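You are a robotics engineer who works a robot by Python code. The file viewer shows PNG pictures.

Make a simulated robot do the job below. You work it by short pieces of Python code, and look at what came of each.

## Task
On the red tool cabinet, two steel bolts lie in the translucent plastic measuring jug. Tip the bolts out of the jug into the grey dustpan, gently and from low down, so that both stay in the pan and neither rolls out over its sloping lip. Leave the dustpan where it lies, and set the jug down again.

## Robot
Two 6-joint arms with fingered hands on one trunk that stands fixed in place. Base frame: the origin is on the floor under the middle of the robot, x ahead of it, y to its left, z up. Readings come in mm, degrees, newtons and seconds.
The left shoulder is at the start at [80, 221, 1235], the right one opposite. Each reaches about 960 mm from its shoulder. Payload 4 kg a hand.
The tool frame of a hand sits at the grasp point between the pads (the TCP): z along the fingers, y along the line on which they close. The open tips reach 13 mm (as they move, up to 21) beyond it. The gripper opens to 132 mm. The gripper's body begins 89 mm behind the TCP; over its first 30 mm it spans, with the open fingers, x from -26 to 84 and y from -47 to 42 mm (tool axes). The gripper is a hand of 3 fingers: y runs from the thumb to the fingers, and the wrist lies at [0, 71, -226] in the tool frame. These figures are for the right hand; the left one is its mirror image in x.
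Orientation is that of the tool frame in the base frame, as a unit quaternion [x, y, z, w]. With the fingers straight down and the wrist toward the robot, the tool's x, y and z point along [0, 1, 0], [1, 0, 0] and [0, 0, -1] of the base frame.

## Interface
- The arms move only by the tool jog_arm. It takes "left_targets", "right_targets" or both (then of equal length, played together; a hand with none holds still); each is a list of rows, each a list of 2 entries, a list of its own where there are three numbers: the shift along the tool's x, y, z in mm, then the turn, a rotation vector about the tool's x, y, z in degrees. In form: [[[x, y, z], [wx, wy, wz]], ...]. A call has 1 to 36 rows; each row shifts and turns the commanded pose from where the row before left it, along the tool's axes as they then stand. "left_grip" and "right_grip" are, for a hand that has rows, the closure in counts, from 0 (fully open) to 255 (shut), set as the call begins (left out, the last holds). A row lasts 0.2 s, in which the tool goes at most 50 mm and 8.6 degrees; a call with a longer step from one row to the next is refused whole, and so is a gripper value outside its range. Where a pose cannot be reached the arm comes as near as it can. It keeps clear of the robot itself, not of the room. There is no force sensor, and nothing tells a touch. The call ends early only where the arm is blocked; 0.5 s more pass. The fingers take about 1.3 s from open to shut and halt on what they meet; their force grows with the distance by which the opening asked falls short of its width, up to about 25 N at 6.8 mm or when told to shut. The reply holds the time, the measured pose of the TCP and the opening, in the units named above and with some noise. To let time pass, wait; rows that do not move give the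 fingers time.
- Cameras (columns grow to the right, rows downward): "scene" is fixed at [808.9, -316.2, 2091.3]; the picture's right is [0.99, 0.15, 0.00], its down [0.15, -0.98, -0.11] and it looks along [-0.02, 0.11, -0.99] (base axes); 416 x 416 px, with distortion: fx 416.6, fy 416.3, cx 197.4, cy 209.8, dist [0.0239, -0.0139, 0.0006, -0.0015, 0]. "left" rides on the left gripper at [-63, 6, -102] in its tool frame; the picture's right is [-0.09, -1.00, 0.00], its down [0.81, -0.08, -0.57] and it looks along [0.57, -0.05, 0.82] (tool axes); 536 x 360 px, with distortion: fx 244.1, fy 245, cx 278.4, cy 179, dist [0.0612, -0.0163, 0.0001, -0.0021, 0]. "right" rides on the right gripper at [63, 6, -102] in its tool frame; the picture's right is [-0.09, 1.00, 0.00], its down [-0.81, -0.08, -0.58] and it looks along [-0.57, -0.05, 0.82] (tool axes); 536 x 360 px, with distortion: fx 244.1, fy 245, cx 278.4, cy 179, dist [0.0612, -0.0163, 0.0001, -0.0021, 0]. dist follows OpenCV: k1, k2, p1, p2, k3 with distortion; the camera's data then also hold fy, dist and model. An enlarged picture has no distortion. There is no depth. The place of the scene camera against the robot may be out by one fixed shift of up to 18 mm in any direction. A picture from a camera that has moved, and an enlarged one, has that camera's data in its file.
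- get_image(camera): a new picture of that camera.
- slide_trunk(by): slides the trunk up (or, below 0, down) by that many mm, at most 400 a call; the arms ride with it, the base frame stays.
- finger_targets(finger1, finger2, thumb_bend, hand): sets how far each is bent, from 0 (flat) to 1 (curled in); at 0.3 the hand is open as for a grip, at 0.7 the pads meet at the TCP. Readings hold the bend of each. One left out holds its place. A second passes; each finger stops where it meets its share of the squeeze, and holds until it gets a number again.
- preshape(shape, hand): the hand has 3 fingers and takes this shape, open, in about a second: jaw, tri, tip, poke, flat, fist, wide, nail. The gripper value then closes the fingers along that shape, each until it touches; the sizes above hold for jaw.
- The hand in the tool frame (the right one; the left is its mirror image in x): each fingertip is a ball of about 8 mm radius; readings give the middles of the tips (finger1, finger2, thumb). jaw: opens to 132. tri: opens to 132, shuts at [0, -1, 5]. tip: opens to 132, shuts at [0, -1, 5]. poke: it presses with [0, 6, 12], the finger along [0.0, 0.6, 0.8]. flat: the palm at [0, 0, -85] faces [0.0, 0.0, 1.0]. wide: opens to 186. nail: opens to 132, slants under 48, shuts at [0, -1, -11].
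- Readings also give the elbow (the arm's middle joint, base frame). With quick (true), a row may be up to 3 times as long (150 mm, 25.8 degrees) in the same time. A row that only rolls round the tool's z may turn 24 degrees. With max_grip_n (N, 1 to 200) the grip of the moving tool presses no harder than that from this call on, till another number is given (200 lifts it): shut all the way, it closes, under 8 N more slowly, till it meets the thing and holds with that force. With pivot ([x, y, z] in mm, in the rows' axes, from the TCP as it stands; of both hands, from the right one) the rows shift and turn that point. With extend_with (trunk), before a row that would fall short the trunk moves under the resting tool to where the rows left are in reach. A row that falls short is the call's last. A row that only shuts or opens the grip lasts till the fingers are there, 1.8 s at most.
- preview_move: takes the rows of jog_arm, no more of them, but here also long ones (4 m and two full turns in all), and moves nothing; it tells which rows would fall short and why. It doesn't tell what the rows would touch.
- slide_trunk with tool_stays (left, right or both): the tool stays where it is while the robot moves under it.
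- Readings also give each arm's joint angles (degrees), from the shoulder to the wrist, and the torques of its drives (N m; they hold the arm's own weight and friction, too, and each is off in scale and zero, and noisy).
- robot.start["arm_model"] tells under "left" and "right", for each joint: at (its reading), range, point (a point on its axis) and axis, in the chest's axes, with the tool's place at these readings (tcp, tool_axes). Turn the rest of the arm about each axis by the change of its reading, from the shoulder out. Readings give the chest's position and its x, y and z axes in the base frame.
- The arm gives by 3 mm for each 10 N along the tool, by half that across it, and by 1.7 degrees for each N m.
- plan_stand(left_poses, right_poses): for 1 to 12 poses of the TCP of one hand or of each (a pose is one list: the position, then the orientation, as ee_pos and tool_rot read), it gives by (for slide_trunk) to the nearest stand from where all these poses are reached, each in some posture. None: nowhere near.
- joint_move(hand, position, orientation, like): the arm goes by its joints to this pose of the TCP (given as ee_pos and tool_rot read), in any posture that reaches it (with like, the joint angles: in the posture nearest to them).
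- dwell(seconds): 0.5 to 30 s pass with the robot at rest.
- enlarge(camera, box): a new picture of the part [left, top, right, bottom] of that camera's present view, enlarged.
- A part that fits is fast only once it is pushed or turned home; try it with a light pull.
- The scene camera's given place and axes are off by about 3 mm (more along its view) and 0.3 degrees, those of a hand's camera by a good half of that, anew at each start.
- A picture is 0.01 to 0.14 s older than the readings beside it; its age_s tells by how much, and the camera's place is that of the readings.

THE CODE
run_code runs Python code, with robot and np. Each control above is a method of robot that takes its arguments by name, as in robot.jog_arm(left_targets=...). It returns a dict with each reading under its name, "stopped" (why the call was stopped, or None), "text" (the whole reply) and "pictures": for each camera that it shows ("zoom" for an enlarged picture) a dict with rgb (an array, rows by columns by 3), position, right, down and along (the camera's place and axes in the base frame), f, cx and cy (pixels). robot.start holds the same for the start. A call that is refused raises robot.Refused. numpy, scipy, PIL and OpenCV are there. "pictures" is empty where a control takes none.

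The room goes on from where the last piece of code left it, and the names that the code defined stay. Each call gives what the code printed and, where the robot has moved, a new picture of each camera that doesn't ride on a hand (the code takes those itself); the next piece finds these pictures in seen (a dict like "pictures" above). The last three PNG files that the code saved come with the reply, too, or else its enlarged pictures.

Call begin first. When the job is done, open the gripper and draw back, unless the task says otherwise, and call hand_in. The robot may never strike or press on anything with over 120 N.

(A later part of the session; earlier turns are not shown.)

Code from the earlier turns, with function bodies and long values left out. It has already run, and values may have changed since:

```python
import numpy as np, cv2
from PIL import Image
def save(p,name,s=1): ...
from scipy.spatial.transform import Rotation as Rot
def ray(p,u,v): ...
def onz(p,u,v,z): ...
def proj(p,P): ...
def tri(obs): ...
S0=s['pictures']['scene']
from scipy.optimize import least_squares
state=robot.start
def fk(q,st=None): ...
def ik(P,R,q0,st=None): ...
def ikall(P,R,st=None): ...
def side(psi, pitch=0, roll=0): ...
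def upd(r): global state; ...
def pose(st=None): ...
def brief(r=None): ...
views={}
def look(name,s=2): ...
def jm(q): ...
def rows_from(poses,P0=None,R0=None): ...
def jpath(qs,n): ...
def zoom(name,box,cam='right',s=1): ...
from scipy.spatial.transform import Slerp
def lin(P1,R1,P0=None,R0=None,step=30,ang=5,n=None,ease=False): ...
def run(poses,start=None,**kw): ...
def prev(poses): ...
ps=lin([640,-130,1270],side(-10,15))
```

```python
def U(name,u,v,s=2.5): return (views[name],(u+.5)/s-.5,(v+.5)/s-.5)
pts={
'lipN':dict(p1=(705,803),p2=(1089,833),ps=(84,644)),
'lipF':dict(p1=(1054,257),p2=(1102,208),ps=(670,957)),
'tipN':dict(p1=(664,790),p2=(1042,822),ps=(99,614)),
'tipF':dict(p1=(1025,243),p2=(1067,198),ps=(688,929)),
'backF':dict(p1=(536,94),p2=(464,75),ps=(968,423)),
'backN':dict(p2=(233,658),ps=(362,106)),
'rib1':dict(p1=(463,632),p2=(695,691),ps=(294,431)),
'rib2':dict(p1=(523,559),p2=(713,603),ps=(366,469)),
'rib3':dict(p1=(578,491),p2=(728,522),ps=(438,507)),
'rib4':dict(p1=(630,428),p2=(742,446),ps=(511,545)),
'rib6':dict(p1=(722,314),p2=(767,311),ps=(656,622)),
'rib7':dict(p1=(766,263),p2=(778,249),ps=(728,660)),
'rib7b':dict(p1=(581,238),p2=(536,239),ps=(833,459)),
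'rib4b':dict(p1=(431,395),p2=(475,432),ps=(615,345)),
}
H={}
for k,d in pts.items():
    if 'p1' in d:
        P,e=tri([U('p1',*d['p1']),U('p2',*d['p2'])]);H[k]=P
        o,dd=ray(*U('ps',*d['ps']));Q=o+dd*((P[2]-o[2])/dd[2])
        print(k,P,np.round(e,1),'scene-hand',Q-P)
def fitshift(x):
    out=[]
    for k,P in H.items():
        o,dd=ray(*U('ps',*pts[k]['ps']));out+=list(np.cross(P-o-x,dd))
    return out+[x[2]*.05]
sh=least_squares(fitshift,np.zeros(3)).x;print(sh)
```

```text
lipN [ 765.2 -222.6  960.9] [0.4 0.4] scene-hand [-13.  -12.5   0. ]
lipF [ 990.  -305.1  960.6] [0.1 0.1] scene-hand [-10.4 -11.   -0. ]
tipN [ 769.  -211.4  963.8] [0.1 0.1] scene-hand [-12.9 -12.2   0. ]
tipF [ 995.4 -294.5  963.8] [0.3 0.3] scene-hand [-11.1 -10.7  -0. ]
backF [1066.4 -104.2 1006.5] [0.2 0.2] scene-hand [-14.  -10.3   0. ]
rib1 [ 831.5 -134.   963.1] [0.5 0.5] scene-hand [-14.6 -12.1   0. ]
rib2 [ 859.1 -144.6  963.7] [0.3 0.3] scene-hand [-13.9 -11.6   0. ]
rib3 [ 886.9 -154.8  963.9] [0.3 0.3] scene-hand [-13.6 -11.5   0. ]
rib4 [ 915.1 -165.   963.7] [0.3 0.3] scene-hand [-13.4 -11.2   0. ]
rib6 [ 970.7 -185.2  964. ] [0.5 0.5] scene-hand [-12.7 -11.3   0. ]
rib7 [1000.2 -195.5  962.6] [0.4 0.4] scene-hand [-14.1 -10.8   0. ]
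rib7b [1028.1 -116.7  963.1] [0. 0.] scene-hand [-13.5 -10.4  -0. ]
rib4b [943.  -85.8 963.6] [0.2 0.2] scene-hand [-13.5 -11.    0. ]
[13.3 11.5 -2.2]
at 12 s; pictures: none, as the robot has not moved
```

```python
def fixS(p):
    p=dict(p);p['position']=np.array(p['position'])+sh;return p
views['jsF']=fixS(views['js']);views['psF']=fixS(views['ps'])
rim={'jsF':[(98,520),(125,650),(200,765),(320,838),(440,857),(560,832),(690,742),(752,620),(771,510),(748,400),(700,310),(108,430)],
     'j1':[(670,79),(560,92),(470,130),(405,187),(780,92),(870,128),(940,188),(971,258),(930,340),(850,391),(760,415),(680,419)]}
def fr(x):
    out=[]
    for n,l in rim.items():
        for u,v in l:
            P=onz(*U(n,u,v),x[2]);out.append(np.hypot(P[0]-x[0],P[1]-x[1])-x[3])
    return out
f=least_squares(fr,[810,-480,1100,62]);print('rim',f.x,np.round(f.fun,1))
bot={'j1':[(670,835),(580,820),(500,775),(465,725),(760,818),(820,775),(843,735)],'jsF':[(455,138),(530,150),(590,185),(400,146)]}
def fb(x):
    out=[]
    for n,l in bot.items():
        for u,v in l:
            P=onz(*U(n,u,v),962);out.append(np.hypot(P[0]-x[0],P[1]-x[1])-x[2])
    return out
g=least_squares(fb,[810,-480,50]);print('bot',g.x,np.round(g.fun,1))
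zt=f.x[2]
sp=onz(*U('jsF',243,152),zt);print('spout',sp,np.degrees(np.arctan2(*(sp-f.x[:3])[[1,0]])),np.linalg.norm((sp-f.x[:3])[:2]))
print('spout tri',tri([U('jsF',243,152),U('j1',412,392)]))
hd=onz(*U('jsF',695,990),zt-15);print('handle',hd,np.degrees(np.arctan2(*(hd-f.x[:3])[[1,0]])),np.linalg.norm((hd-f.x[:3])[:2]))
print('handle root',np.degrees(np.arctan2(*(onz(*U('jsF',600,812),zt)-f.x[:3])[[1,0]])))
print('bolt1 tip',tri([U('jsF',411,360),U('j1',609,573)]),'bolt2 tip',tri([U('jsF',485,487),U('j1',693,545)]))
print('backN',tri([U('psF',362,106),U('p2',233,658)]))
print('ridge',tri([U('psF',145,548),U('p2',925,785)]),tri([U('psF',720,853),U('p2',978,193)]))
print('side knee', onz(*U('p2',430,677),1006.5),onz(*U('p2',610,77),1006.5))
S0F=fixS(S0)
print('wall', onz(S0F,0,310,0), onz(S0F,119,325,0))
for n,(u,v) in dict(c1=(413,250),c2=(820,305),c3=(752,932),c4=(317,868)).items(): print(n,onz(S0F,u/2.5,v/2.5,972))
print('cap',tri([(S0F,742/2.5,785/2.5),(views['v1'],560/2,122/2)]))
```

```text
rim [ 814.9 -474.2 1103.5   59.6] [ 0.1  0.2  0.8  0.5  0.4  0.4  1.1  0.   0.3 -0.6 -1.   0.   0.2  0.5 -0.1  0.8 -0.2 -1.2 -1.6  0.1 -0.2 -0.  -0.1 -0.4]
bot [ 811.5 -474.1   50.1] [-0.1 -0.   0.9  0.8  0.2  0.1 -0.1 -0.6  0.3  0.1 -1.5]
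spout [ 771.7 -417.7 1103.5] 127.3730140897823 71.13306017082144
spout tri (array([ 771.6, -416.4, 1103.6]), [1.2803763670997887, 1.280376367099793])
handle [ 873.6 -552.8 1088.5] -53.2490276728398 98.07734917673812
handle root -52.038735089255724
bolt1 tip (array([ 805.5, -462.2, 1009. ]), [0.8561239465840995, 0.856123946583997]) bolt2 tip (array([ 823.4, -486.4,  996.9]), [0.5102039881501803, 0.5102039881500117])
backN (array([ 836.9,  -22.2, 1011.1]), [0.6719072919548603, 0.6719072919549312])
ridge (array([ 783.1, -185.7,  969.4]), [0.8127668818408514, 0.8127668818409034]) (array([1004.6, -265.5,  965.4]), [0.6223773138026938, 0.6223773138027106])
side knee [ 821.9  -68.9 1006.5] [1050.1 -151.8 1006.5]
wall [ -90.3 -712.8    0. ] [ 494.7 -700.1    0. ]
c1 [671.2 103.1 972. ]
c2 [1124.5  107.3  972. ]
c3 [1131.1 -565.3  972. ]
c4 [ 676.7 -568.5  972. ]
cap (array([1049.9, -399.9, 1184. ]), [1.9121029322381882, 1.9121029322383316])
at 12 s; pictures: none, as the robot has not moved
```

```python
run(lin([640,-300,1230],side(0,0)))
def handview(name):
    P,R=pose()
    c=proj(S0F,P-R[:,2]*70)[0]
    p=fixS(robot.enlarge(camera='scene',box=[max(0,int(c[0]-70)),int(c[1]-70),max(0,int(c[0]-70))+140,int(c[1]+70)])['pictures']['zoom'])
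    s=2.5
    im=cv2.resize(p['rgb'],None,fx=s,fy=s,interpolation=cv2.INTER_CUBIC)
    for y in range(-100,101,20):
        for z in range(-220,41,20):
            u=(proj(p,P+R@[0,y,z])[0]+.5)*s-.5
            cv2.circle(im,tuple(int(round(a)) for a in u),4 if (y==0 or z==0) else 2,(255,0,0),-1)
    Image.fromarray(im).save(name+'.png')
handview('h0')
r=upd(robot.jog_arm(right_targets=[[[0,0,0],[0,0,0]]],right_grip=50));print(r['right_finger_gap'],r['right_fingertips'],r['right_bend'])
handview('h1')
```

```text
t 14.4 stopped None pos [637.8, -301.6, 1229.2] rot [0.707, -0.001, 0.707, -0.003] gap 131.7 q [24.8, 28.1, 0.0, 131.8, 66.5, -81.4, 71.7] chest [2.2, 1.1, 1234.8]
107.2 [[11.7, 59.4, 5.0], [-12.3, 59.7, 5.1], [-0.8, -61.7, 4.9]] [0.38, 0.38, 0.37]
at 16 s; pictures: scene, h0.png, h1.png
```

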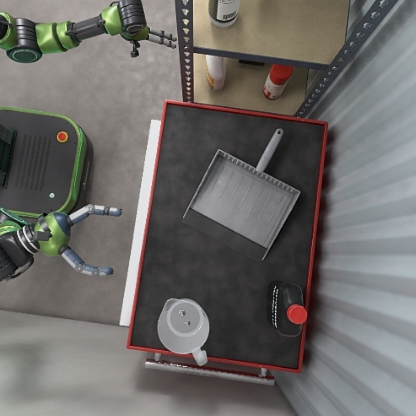

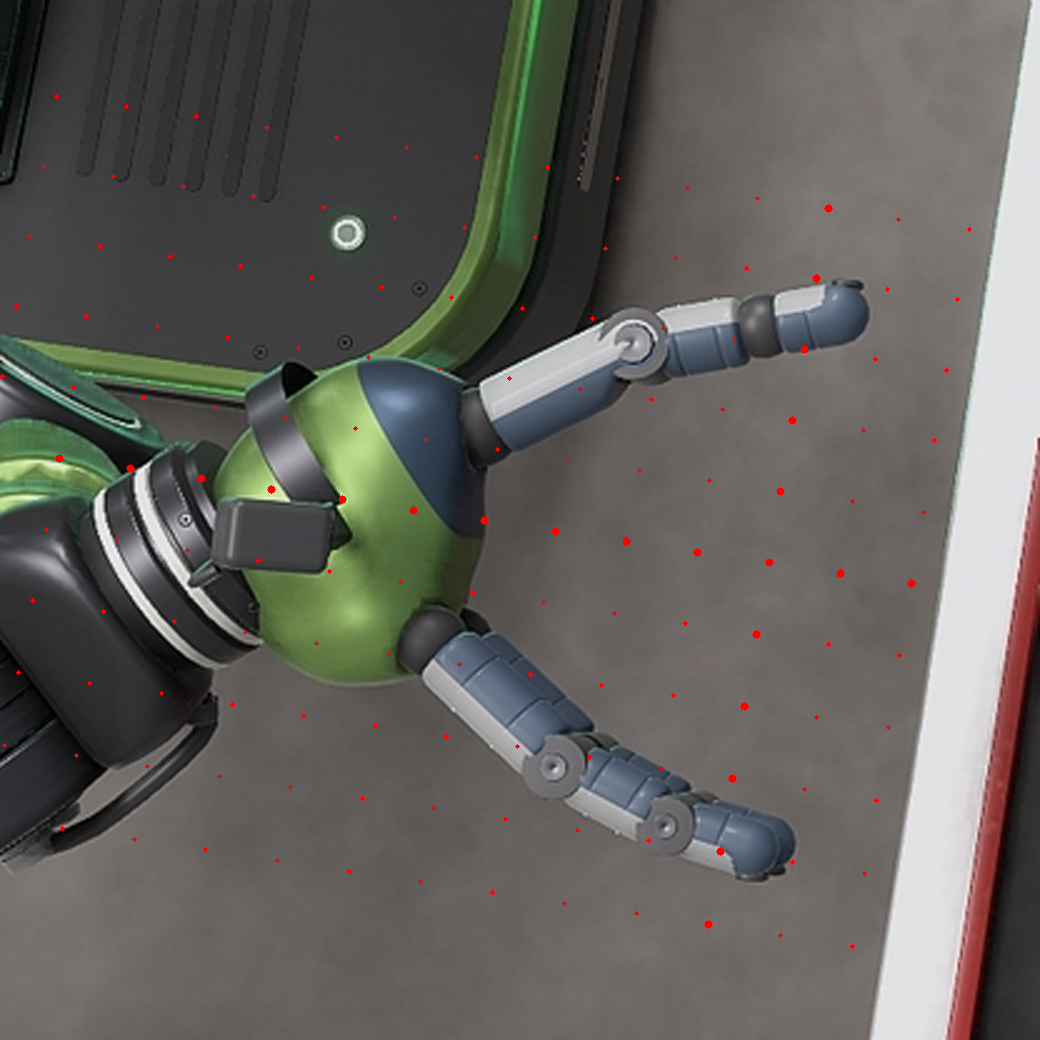

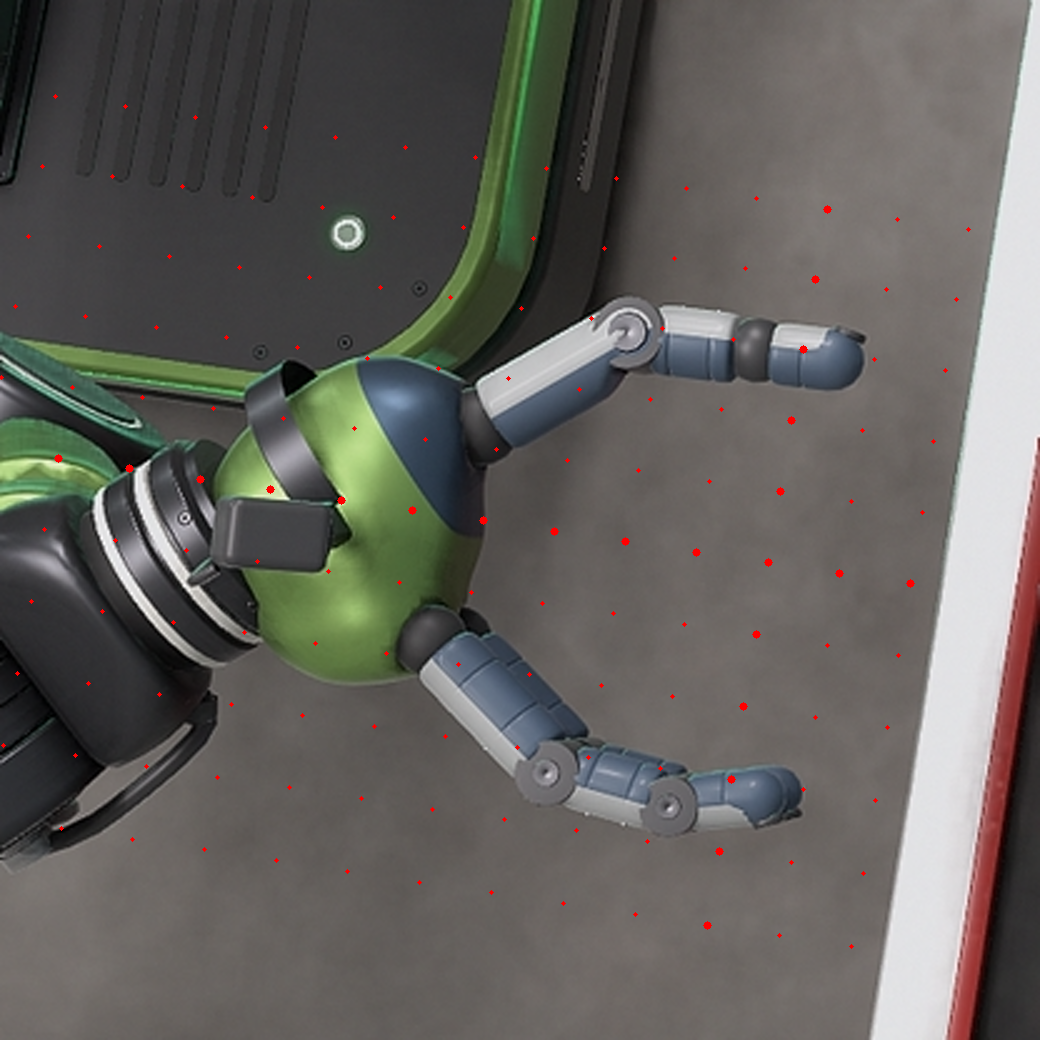

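```python
J=np.array([813.5,-474.,960.])
Rg=side(0,3)
Pg=J+[0,0,60]-Rg@np.array([0,1.5,-8])
print(Pg)
Ppre=Pg-Rg[:,2]*115
ps=lin(Ppre+[-20,0,60],Rg,ease=True)
ps+=lin(Ppre,Rg,*ps[-1],step=20,ease=True)
prev(ps)
run(ps,right_grip=0);look('v3');zoom('j3',[170,0,390,200],s=2.5)
```

```text
[ 821.5 -472.5 1019.6]
every row is in reach
right fingertips at the last pose, as now bent (base frame): [[715.0, -532.0, 1038.0], [713.0, -532.0, 1014.0], [714.0, -410.0, 1026.0]]
t 19.7 stopped None pos [708.7, -471.4, 1026.5] rot [0.723, 0.001, 0.691, -0.002] gap 132.0 q [38.8, 25.2, 0.0, 92.6, 83.2, -81.2, 30.1] chest [3.2, -0.8, 1234.5]
j3 (357, 536, 3) 448.3 264.5 318.9
at 20 s; pictures: scene, v3.png, j3.png
```

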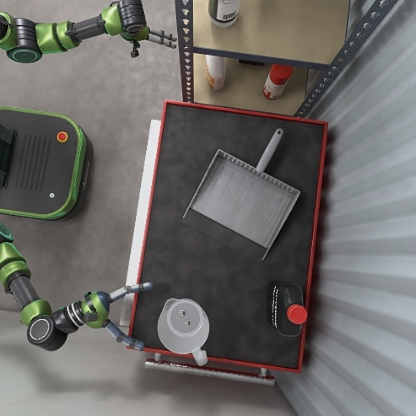

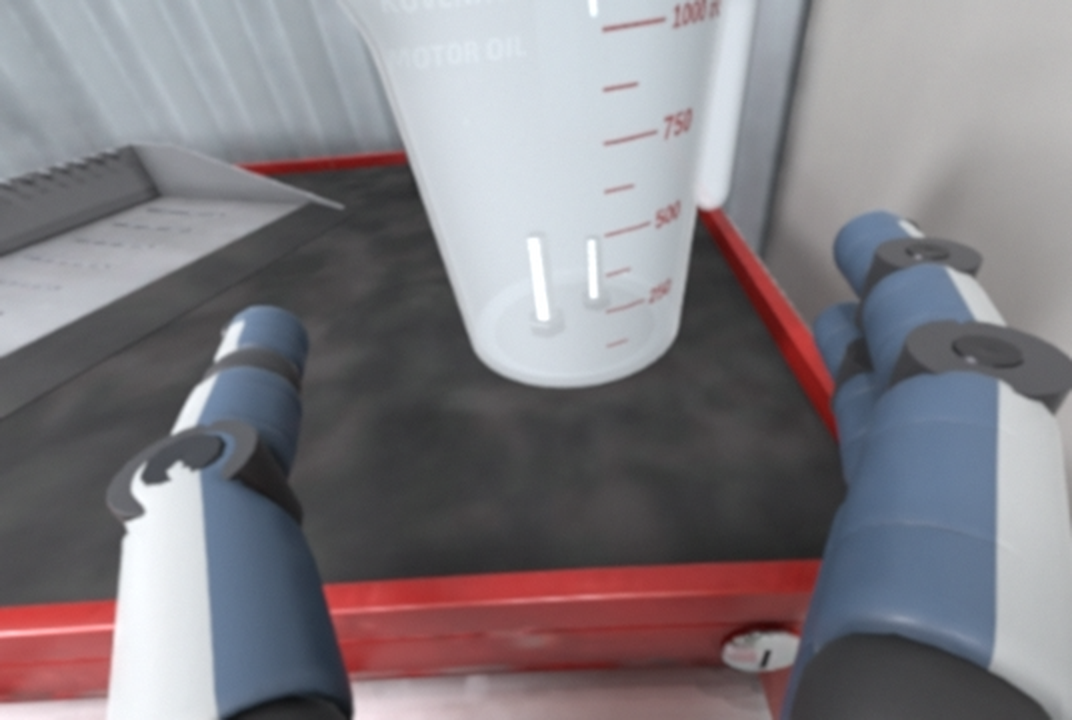

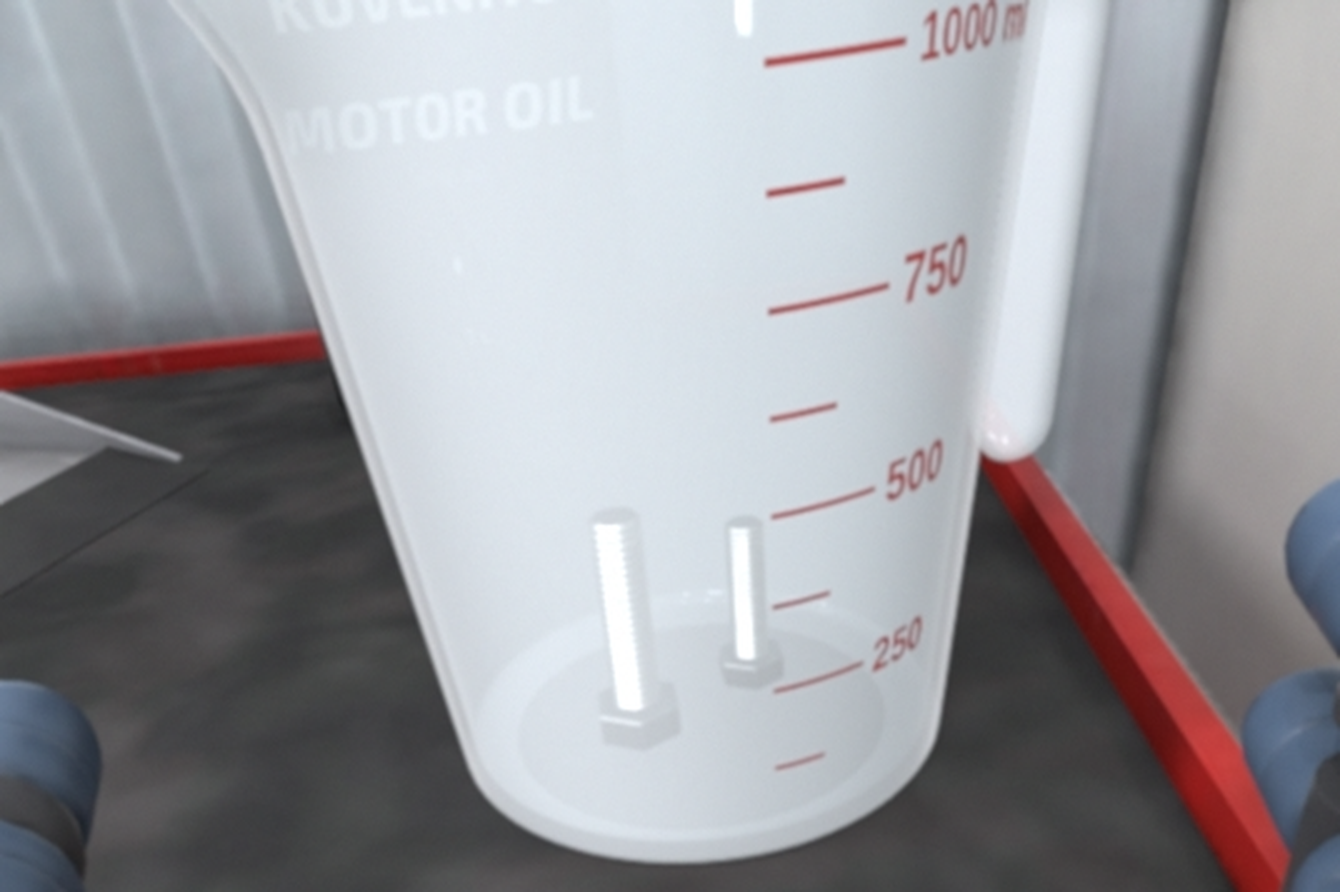

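```python
def overlay(p,curves,name,s=2.5):
    im=cv2.resize(p['rgb'],None,fx=s,fy=s,interpolation=cv2.INTER_CUBIC)
    for c,col in curves:
        c=np.atleast_2d(c)
        ok=(c-np.array(p['position']))@np.array(p['along'])>10
        if not ok.any(): continue
        for u in (proj(p,c[ok])+.5)*s-.5:
            if np.abs(u).max()<5000: cv2.circle(im,(int(round(u[0])),int(round(u[1]))),2,col,-1)
    Image.fromarray(im).save(name+'.png')
A=np.radians(np.arange(0,360,5))
def jugpts(Jp,Rj=np.eye(3),hs=(2,60,100,143)):
    out=[]
    for h in hs:
        rr=50.5+9*h/143
        out.append(np.c_[rr*np.cos(A),rr*np.sin(A),np.full(len(A),h)])
    return np.vstack(out)@Rj.T+Jp
overlay(views['j3'],[(jugpts(J),(255,0,0))],'o')
print('handle end',tri([U('j3',1008,455),U('jsF',680,830)]))
print('bolt tips',tri([U('j3',614,514),U('j1',609,573)]),tri([U('j3',743,521),U('j1',693,545)]))
```

```text
handle end (array([ 871.1, -549.5,  987.4]), [1.4055091466189245, 1.4055091466188905])
bolt tips (array([ 804.4, -461.2, 1010.1]), [0.02816475152475038, 0.02816475152474001]) (array([ 821.5, -485.4,  998.9]), [8.411229681007788e-05, 8.41122967047434e-05])
at 20 s; pictures: o.png
```

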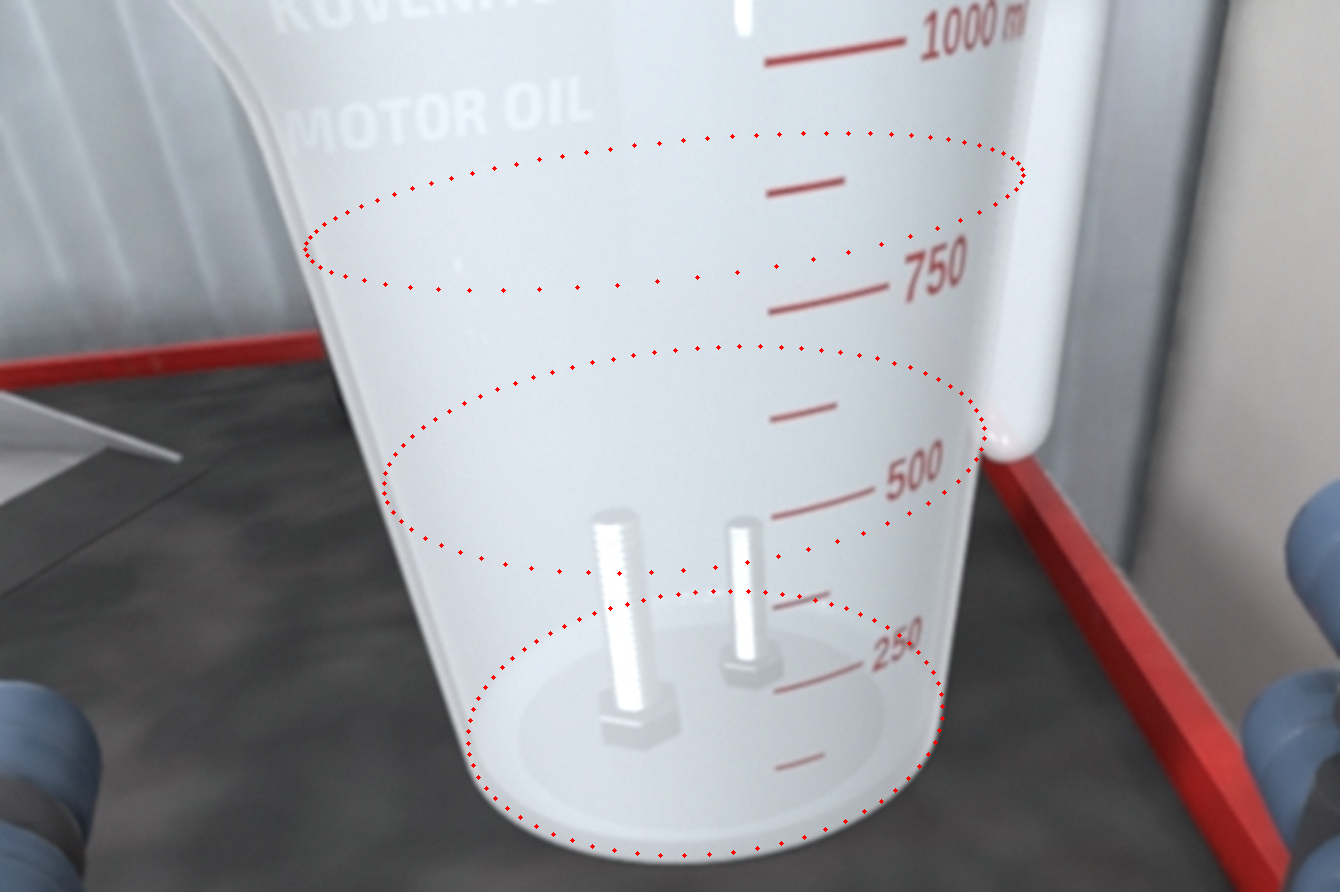

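```python
J=np.array([812.5,-473.2,960.])
Pg=J+[0,0,60]-Rg@np.array([0,1.0,-8]);print(Pg)
run(lin(Pg,Rg,step=14,ease=True),right_grip=0);look('v4');handview('h2')
```

```text
[ 820.5 -472.2 1019.6]
t 22.8 stopped None pos [821.0, -473.3, 1018.8] rot [0.727, -0.001, 0.687, 0.001] gap 132.0 q [32.2, 39.4, 0.0, 67.7, 82.3, -73.6, 20.5] chest [3.5, -0.7, 1234.5]
at 23 s; pictures: scene, v4.png, h2.png
```

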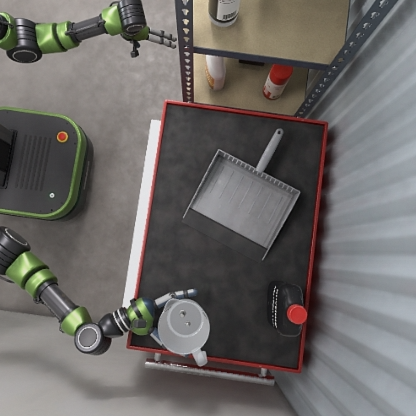

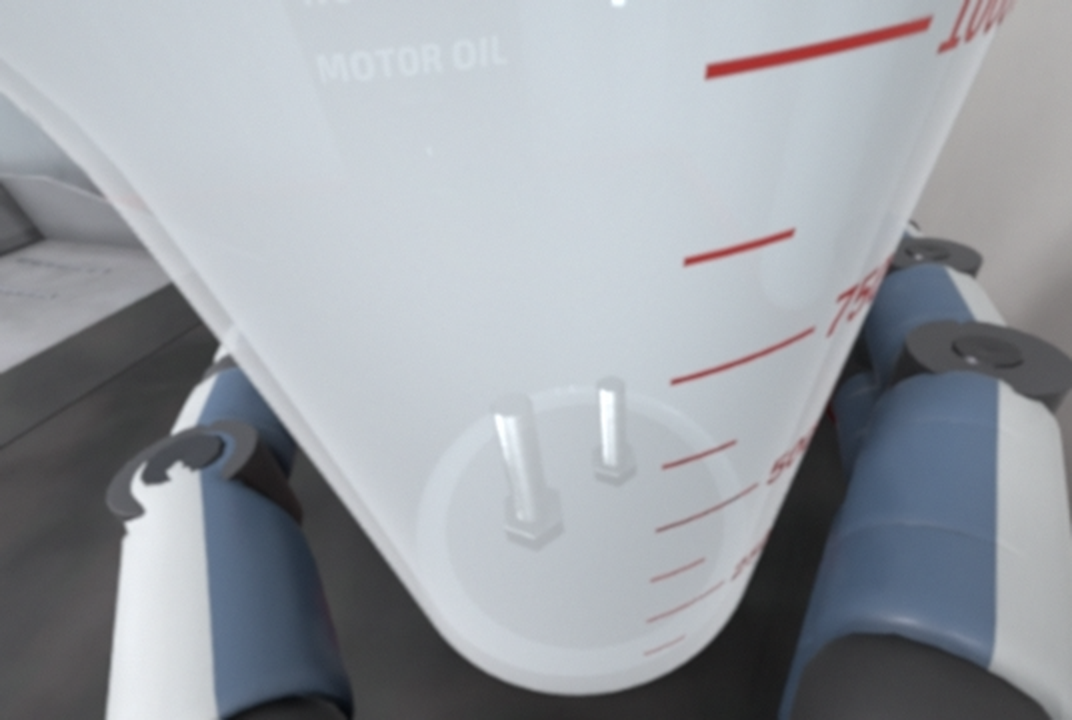

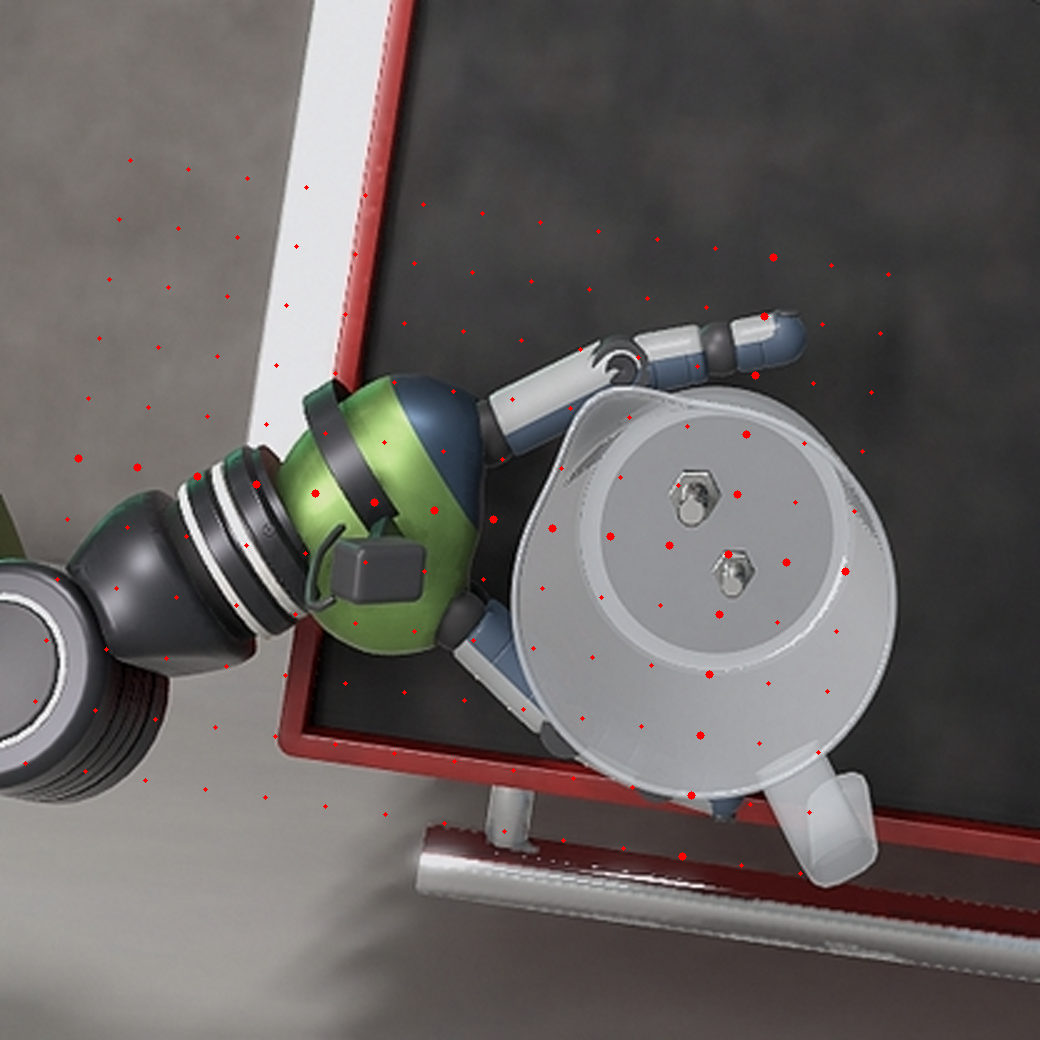

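```python
Z=[[0,0,0],[0,0,0]]
def fing(r): print(r['right_finger_gap'],r['right_fingertips'],r['right_bend'],r['stopped'])
r=upd(robot.jog_arm(right_targets=[Z],right_grip=28));fing(r)
r=upd(robot.jog_arm(right_targets=[Z]*6,right_grip=255,max_grip_n=5));fing(r)
r=upd(robot.jog_arm(right_targets=[Z]*4,right_grip=255,max_grip_n=18));fing(r)
brief();look('v5');handview('h3')
```

```text
119.4 [[11.8, 62.6, 6.5], [-11.7, 59.8, 7.3], [0.0, -60.9, 6.9]] [0.37, 0.38, 0.34] None
113.8 [[12.1, 60.9, 5.0], [-11.7, 59.8, 7.3], [-0.2, -62.4, 6.4]] [0.38, 0.38, 0.35] None
106.1 [[10.7, 58.8, 6.6], [-12.4, 58.1, 5.7], [0.1, -58.5, 4.6]] [0.39, 0.39, 0.38] None
t 27.3 stopped None pos [821.3, -473.0, 1018.8] rot [0.727, -0.002, 0.687, 0.001] gap 106.1 q [32.1, 39.3, 0.0, 67.9, 82.2, -73.5, 20.7] chest [5.0, -1.3, 1234.5]
at 27 s; pictures: scene, v5.png, h3.png
```

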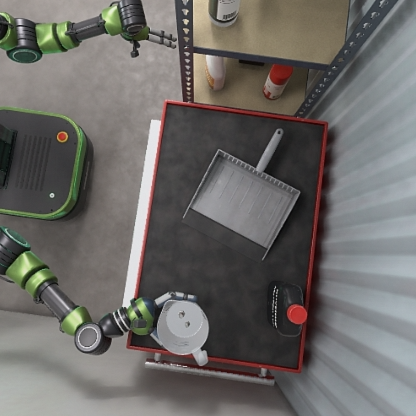

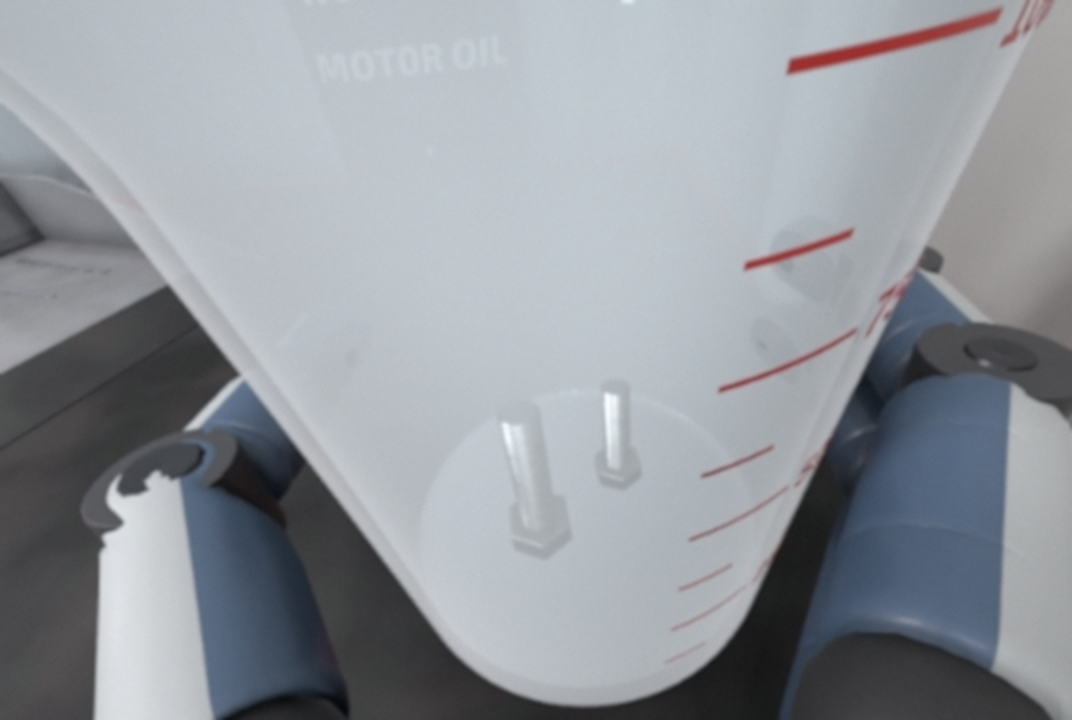

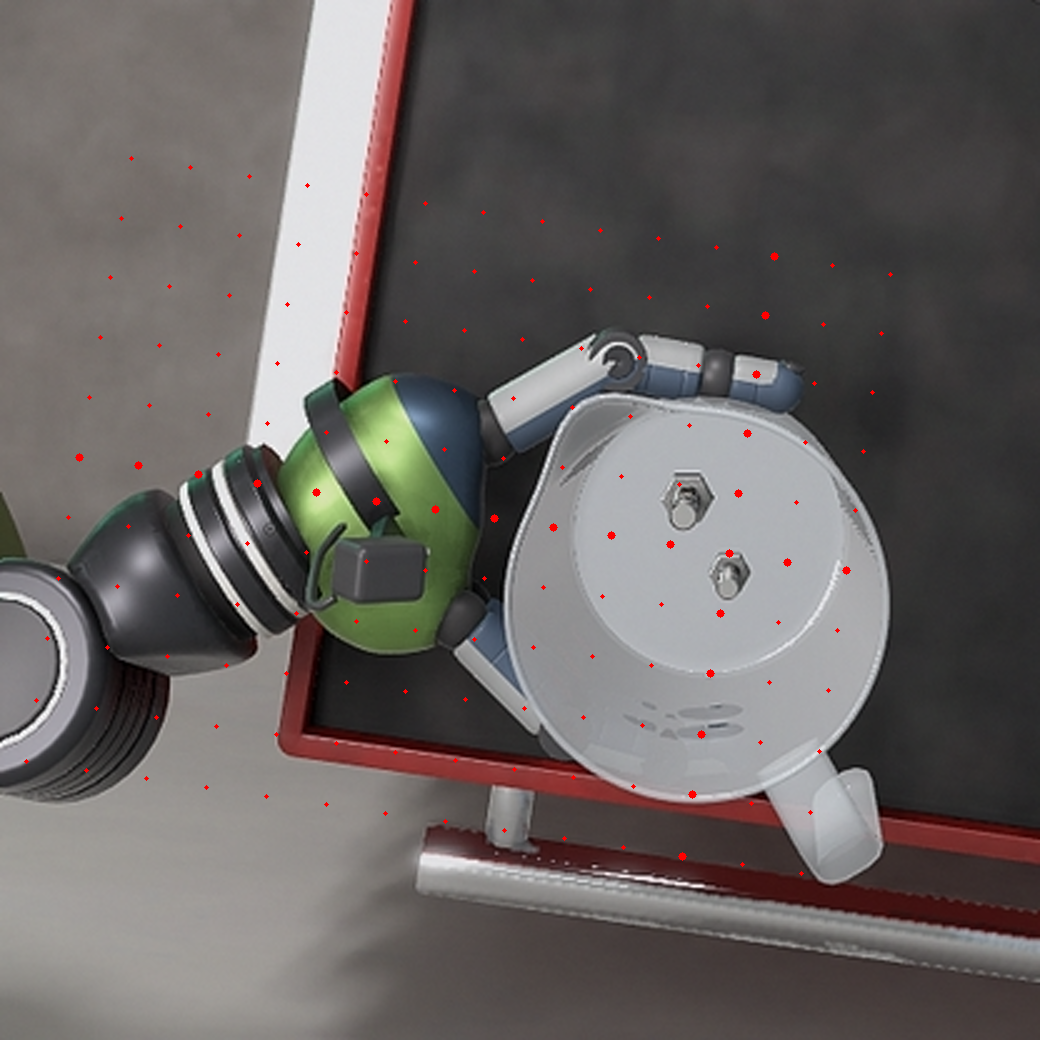

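```python
Pgr,Rgr=pose()
Pgr=np.array([821.1,-473.1,1018.8])
r=run(lin(Pgr+[0,0,60],Rgr,Pgr,Rgr,step=10,ease=True),start=(Pgr,Rgr));fing(r)
look('v6');zoom('js2',[145,285,235,375],cam='scene',s=2.5)
```

```text
t 29.6 stopped None pos [820.6, -472.4, 1077.8] rot [0.727, -0.002, 0.687, 0.001] gap 106.4 q [32.0, 41.9, 0.0, 73.4, 79.9, -74.7, 29.0] chest [5.1, -1.4, 1234.5]
106.4 [[10.7, 58.8, 6.6], [-12.4, 58.1, 5.7], [0.1, -58.5, 4.6]] [0.39, 0.39, 0.38] None
js2 (416, 416, 3) 1928.8 242.0 -347.1
at 30 s; pictures: scene, v6.png, js2.png
```

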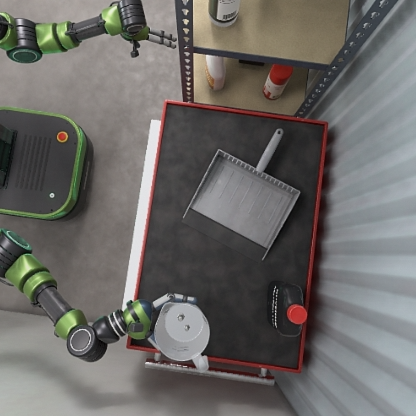

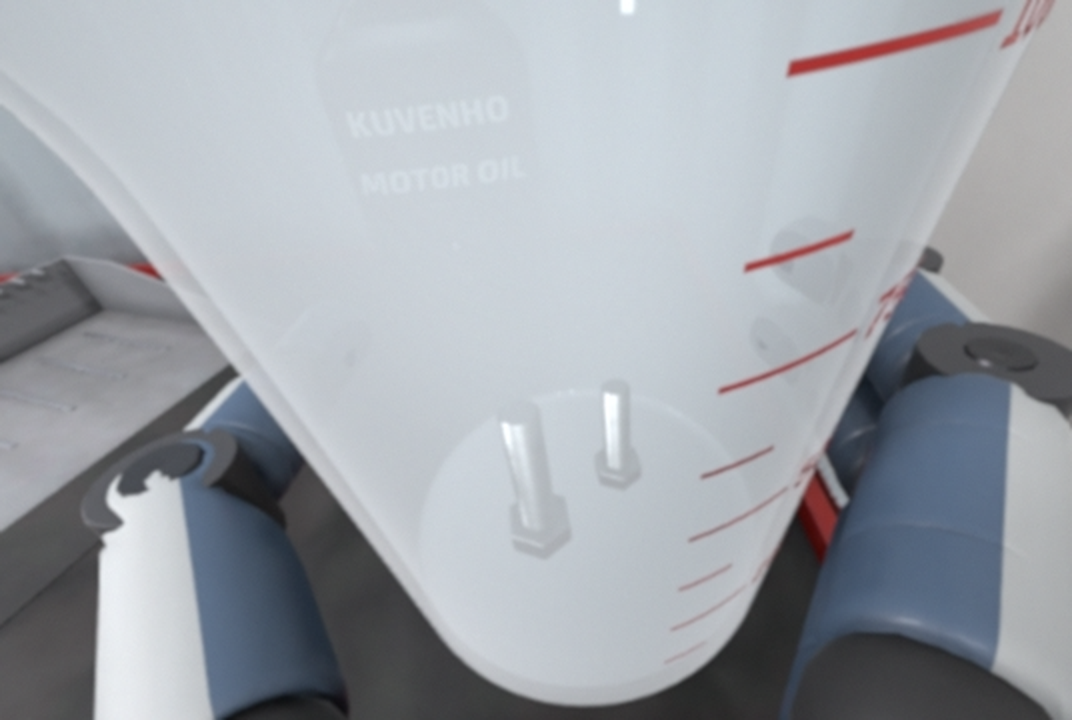

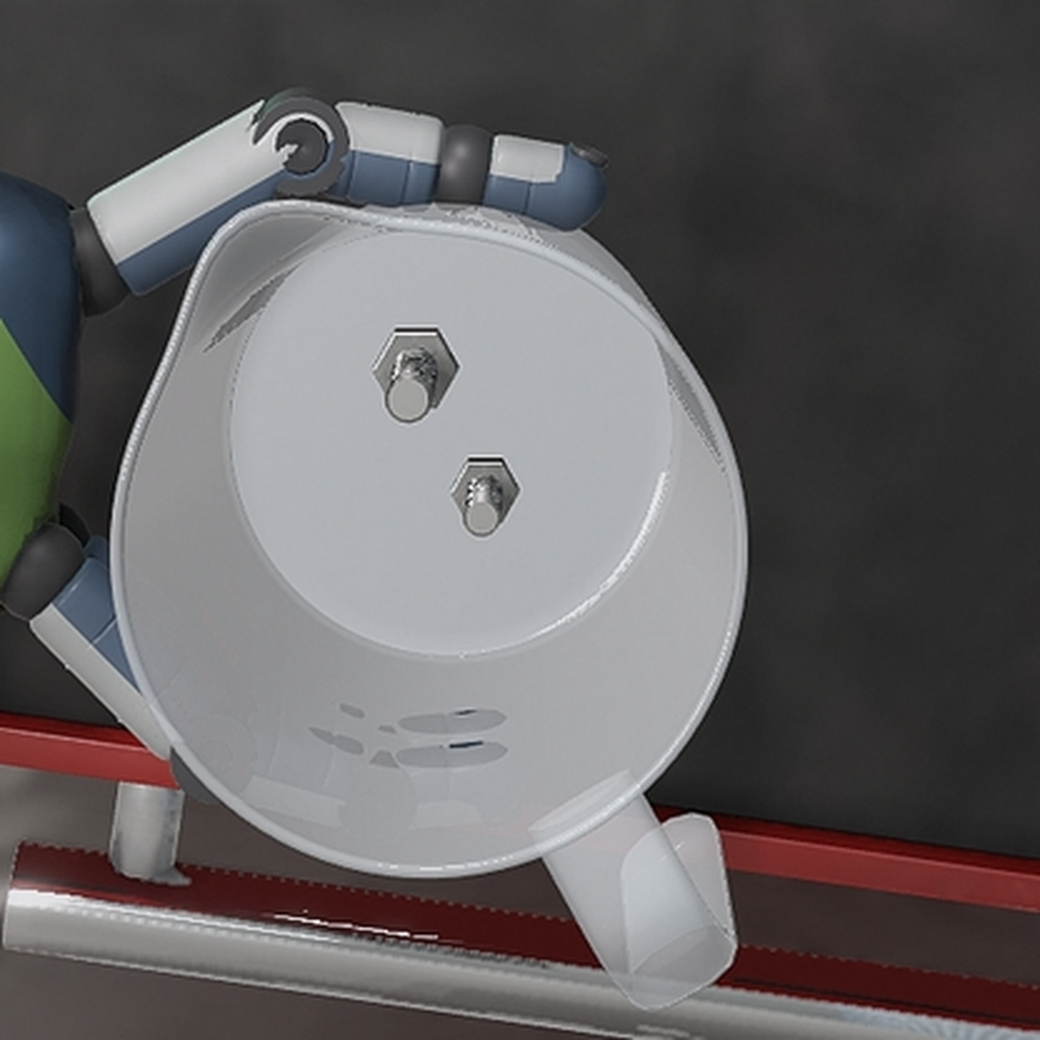

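```python
from scipy.spatial import cKDTree
Jg=np.array([810.4,-474.3,960.])           # jug base centre at the grasp pose
def jug2tool(Jp,Rj): return Jp+Rj@(Pgr-Jg), Rj@Rgr
def tool2jug(P,R):
    Rj=R@Rgr.T; return P-Rj@(Pgr-Jg),Rj
az=np.radians(70.5);pd=np.array([np.cos(az),np.sin(az),0]);pw=np.array([np.sin(az),-np.cos(az),0])
B=np.array([951.6,-63.2,0])
def panpt(u,w,z): return B-pd*u+pw*w+[0,0,z]
def topan(P): P=np.array(P)-B; return np.array([-P@pd,P@pw,P[2]])
PP=[]
for u in np.arange(0,216,3):
    zf=963.5 if u<168 else 969-max(0,u-175)*.2
    for w in np.arange(-120,121,3): PP.append(panpt(u,w,zf))
    top=1009 if u<50 else 1009-(u-50)*45/155
    for z in np.arange(top,960,-3):
        for w in (-122,122): PP.append(panpt(u,w,z))
for w in np.arange(-122,123,3):
    for z in np.arange(963,1010,3): PP.append(panpt(0,w,z))
    for u in (4,8,12): PP.append(panpt(u,w,1009))
for u in np.arange(-130,0,3): PP.append(panpt(u,0,1020))
PP=np.array(PP);T=cKDTree(PP)
def seg(a,b,r,n=12): return [(np.array(a)+(np.array(b)-np.array(a))*t,r) for t in np.linspace(0,1,n)]
thumb=seg([0,-25,-100],[0,-60,-51],12)+seg([0,-60,-51],[0,-61,-22],10)+seg([0,-61,-22],[0,-60,5],10)
body=[(np.array([x,y,z]),5) for x in (-25,0,25) for y in (-44,-20,0,20,44) for z in (-135,-110,-88)]
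cam=[(np.array([x,y,z]),2) for x in (45,65,84) for y in (-12,6,24) for z in (-125,-105,-89)]
wrist=seg([0,15,-160],[0,71,-226],48)
rel=78.
lipJ=np.array([59.5*np.cos(np.radians(rel)),59.5*np.sin(np.radians(rel)),143])
JP=jugpts(np.zeros(3),hs=np.linspace(0,143,16))
JP=np.vstack([JP,[[rr*np.cos(np.radians(a)),rr*np.sin(np.radians(a)),143] for a,rr in ((110,63),(118,68),(124,71),(131,72),(138,70),(146,66))]])
def pourpose(th,u,z,w=0):
    Rj=(Rot.from_rotvec(np.cross([0,0,1],pd)*np.radians(th))*Rot.from_euler('z',70.5-rel,degrees=True)).as_matrix()
    return jug2tool(panpt(u,w,z)-Rj@lipJ,Rj)
def clear(P,R):
    Jp,Rj=tool2jug(P,R);X=JP@Rj.T+Jp
    o={'jug':T.query(X)[0].min(),'jugz':X[:,2].min()}
    for n,g in dict(thumb=thumb,body=body,cam=cam,wrist=wrist).items():
        X=np.array([a for a,_ in g])@R.T+P;rr=np.array([b for _,b in g])
        o[n]=(T.query(X)[0]-rr).min()
    return {k:round(float(v)) for k,v in o.items()}
plan=[(0,130,1160),(30,115,1125),(60,100,1060),(80,92,1012),(90,90,992),(95,90,982),(100,90,975),(105,90,972),(110,90,971),(120,90,971),(130,92,972),(140,95,980)]
q=state['right_joint angles']
for th,u,z in plan:
    P,R=pourpose(th,u,z);q,e=ik(P,R,q);print(th,P,clear(P,R),q,round(e,1),fk(q)[2][3])
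```

```text
0 [ 899.1 -242.  1075.8] {'jug': 48, 'jugz': 1017, 'thumb': 98, 'body': 75, 'cam': 154, 'wrist': 78} [  5.8  39.1   0.   77.9  57.3 -47.1  43.4] 0.0 [ 346.  -249.2  967.1]
30 [ 892.6 -260.5 1080.1] {'jug': 40, 'jugz': 1006, 'thumb': 72, 'body': 79, 'cam': 154, 'wrist': 106} [  5.6  43.2   0.   81.1  32.1 -67.5  43. ] 0.0 [ 364.7 -250.   987.1]
60 [ 894.1 -256.1 1066.5] {'jug': 38, 'jugz': 996, 'thumb': 36, 'body': 66, 'cam': 120, 'wrist': 99} [  0.8  47.2   0.   77.9   8.1 -80.2  34.1] 0.0 [ 382.5 -226.7 1007.3]
80 [ 899.6 -240.7 1052.6] {'jug': 34, 'jugz': 996, 'thumb': 15, 'body': 53, 'cam': 81, 'wrist': 79} [ -4.   49.9   0.   71.6  -9.3 -83.9  27.8] 0.0 [ 392.1 -200.6 1021.8]
90 [ 903.1 -230.8 1048.1] {'jug': 28, 'jugz': 992, 'thumb': 9, 'body': 42, 'cam': 58, 'wrist': 69} [ -6.6  51.7   0.   67.2 -18.2 -84.8  25.1] 0.0 [ 397.2 -186.1 1031.5]
95 [ 904.8 -225.9 1045.2] {'jug': 19, 'jugz': 982, 'thumb': 7, 'body': 36, 'cam': 47, 'wrist': 63} [ -7.8  52.6   0.   64.6 -22.6 -85.   23.9] 0.0 [ 399.4 -179.  1036.4]
100 [ 906.8 -220.4 1044.9] {'jug': 12, 'jugz': 975, 'thumb': 7, 'body': 33, 'cam': 37, 'wrist': 59} [ -9.   53.7   0.   61.8 -27.  -85.2  22.9] 0.0 [ 402.3 -171.6 1042.9]
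105 [ 908.9 -214.4 1048. ] {'jug': 9, 'jugz': 972, 'thumb': 11, 'body': 32, 'cam': 31, 'wrist': 57} [-10.2  55.2   0.   58.8 -31.4 -85.7  21.8] 0.0 [ 405.9 -164.  1051.4]
110 [ 911.2 -207.9 1052.5] {'jug': 8, 'jugz': 971, 'thumb': 17, 'body': 33, 'cam': 27, 'wrist': 57} [-11.4  56.9   0.   55.5 -35.8 -86.1  20.8] 0.0 [ 409.8 -156.1 1061.3]
120 [ 916.2 -193.7 1061.7] {'jug': 8, 'jugz': 971, 'thumb': 31, 'body': 35, 'cam': 20, 'wrist': 55} [-13.8  60.8   0.   47.3 -44.4 -86.4  19.5] 0.0 [ 417.6 -140.2 1084.6]
130 [ 921.  -180.1 1069.1] {'jug': 9, 'jugz': 972, 'thumb': 45, 'body': 37, 'cam': 15, 'wrist': 50} [-15.8  65.6   0.   36.7 -52.9 -86.1  19.6] 0.0 [ 425.2 -125.4 1113.8]
140 [ 925.8 -166.7 1080.6] {'jug': 17, 'jugz': 980, 'thumb': 65, 'body': 44, 'cam': 14, 'wrist': 50} [-17.5  75.9   0.   14.6 -61.6 -83.7  25. ] 0.0 [ 437.2 -110.2 1180. ]
at 30 s; pictures: none, as the robot has not moved
```

```python
from scipy.interpolate import PchipInterpolator
plan=np.array([(0,130,1160),(30,115,1125),(60,100,1062),(80,92,1016),(90,90,994),(95,90,984),(100,90,976),(105,90,972),(110,90,971),(120,90,971),(130,92,973),(140,95,980)],float)
fu=PchipInterpolator(plan[:,0],plan[:,1]);fz=PchipInterpolator(plan[:,0],plan[:,2])
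W=-12
def pp(th): return pourpose(th,float(fu(th)),float(fz(th)),W)
cmd=(Pgr+[0,0,60],Rgr)
P,R=pp(0)
ps=lin(P,R,*cmd,step=16,ease=True);print(len(ps));prev(ps)
r=run(ps,start=cmd);cmd=ps[-1];print(cmd[0]);fing(r);look('v7')
```

```text
23
every row is in reach
right fingertips at the last pose, as now bent (base frame): [[886.0, -298.0, 1087.0], [885.0, -297.0, 1063.0], [900.0, -182.0, 1075.0]]
t 34.5 stopped None pos [887.0, -237.3, 1073.9] rot [0.727, -0.047, 0.684, 0.044] gap 103.7 q [5.8, 37.2, 0.0, 81.7, 56.2, -48.5, 45.5] chest [4.4, 0.5, 1235.8]
[ 887.8 -238.  1075.8]
103.7 [[11.7, 59.5, 6.3], [-12.4, 58.1, 5.7], [0.1, -58.5, 4.6]] [0.39, 0.39, 0.39] None
at 35 s; pictures: scene, v7.png
```

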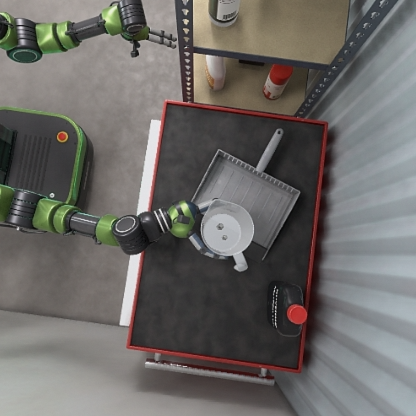

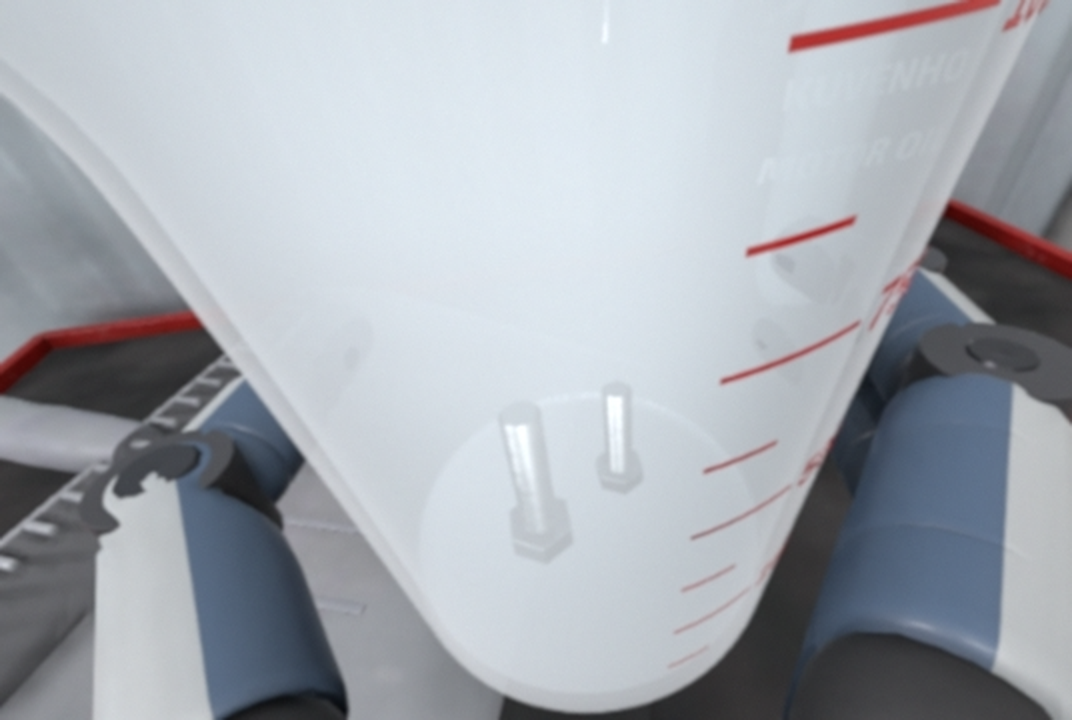

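```python
def redmarks(p):
    im=p['rgb'].astype(int)
    m=((im[...,0]-im[...,1]>35)&(im[...,0]-im[...,2]>35)).astype(np.uint8)
    m[:,:300]=0
    n,l,st,c=cv2.connectedComponentsWithStats(m)
    return [(c[i].round(1).tolist(),int(st[i,4])) for i in range(1,n) if st[i,4]>25 and c[i][0]<470]
for k in ('v5','v6','v7'): print(k,redmarks(views[k]))
r=upd(robot.jog_arm(right_targets=[Z]*5,right_grip=255,max_grip_n=24));fing(r)
print(redmarks(look('v8')))
r=upd(robot.dwell(seconds=4));fing(r)
print(redmarks(look('v9')))
```

```text
v5 [([444.9, 21.4], 755), ([398.5, 125.0], 218), ([382.1, 186.7], 79)]
v6 [([445.0, 22.6], 765), ([398.7, 125.8], 229), ([383.3, 186.7], 101), ([408.6, 257.0], 466)]
v7 [([443.3, 11.8], 797), ([400.0, 118.2], 260), ([448.6, 141.8], 44), ([390.5, 179.5], 166)]
102.7 [[11.7, 59.5, 6.3], [-12.4, 58.1, 5.7], [-0.5, -57.3, 5.0]] [0.39, 0.39, 0.39] None
[([445.6, 12.0], 804), ([401.1, 118.7], 263), ([449.6, 142.1], 44), ([391.6, 179.8], 174)]
102.7 [[11.7, 59.5, 6.3], [-12.4, 58.1, 5.7], [-0.5, -57.3, 5.0]] [0.39, 0.39, 0.39] None
[([445.7, 11.9], 802), ([401.4, 118.6], 258), ([449.4, 142.4], 40), ([391.6, 179.8], 169)]
at 40 s; pictures: scene, v8.png, v9.png
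```

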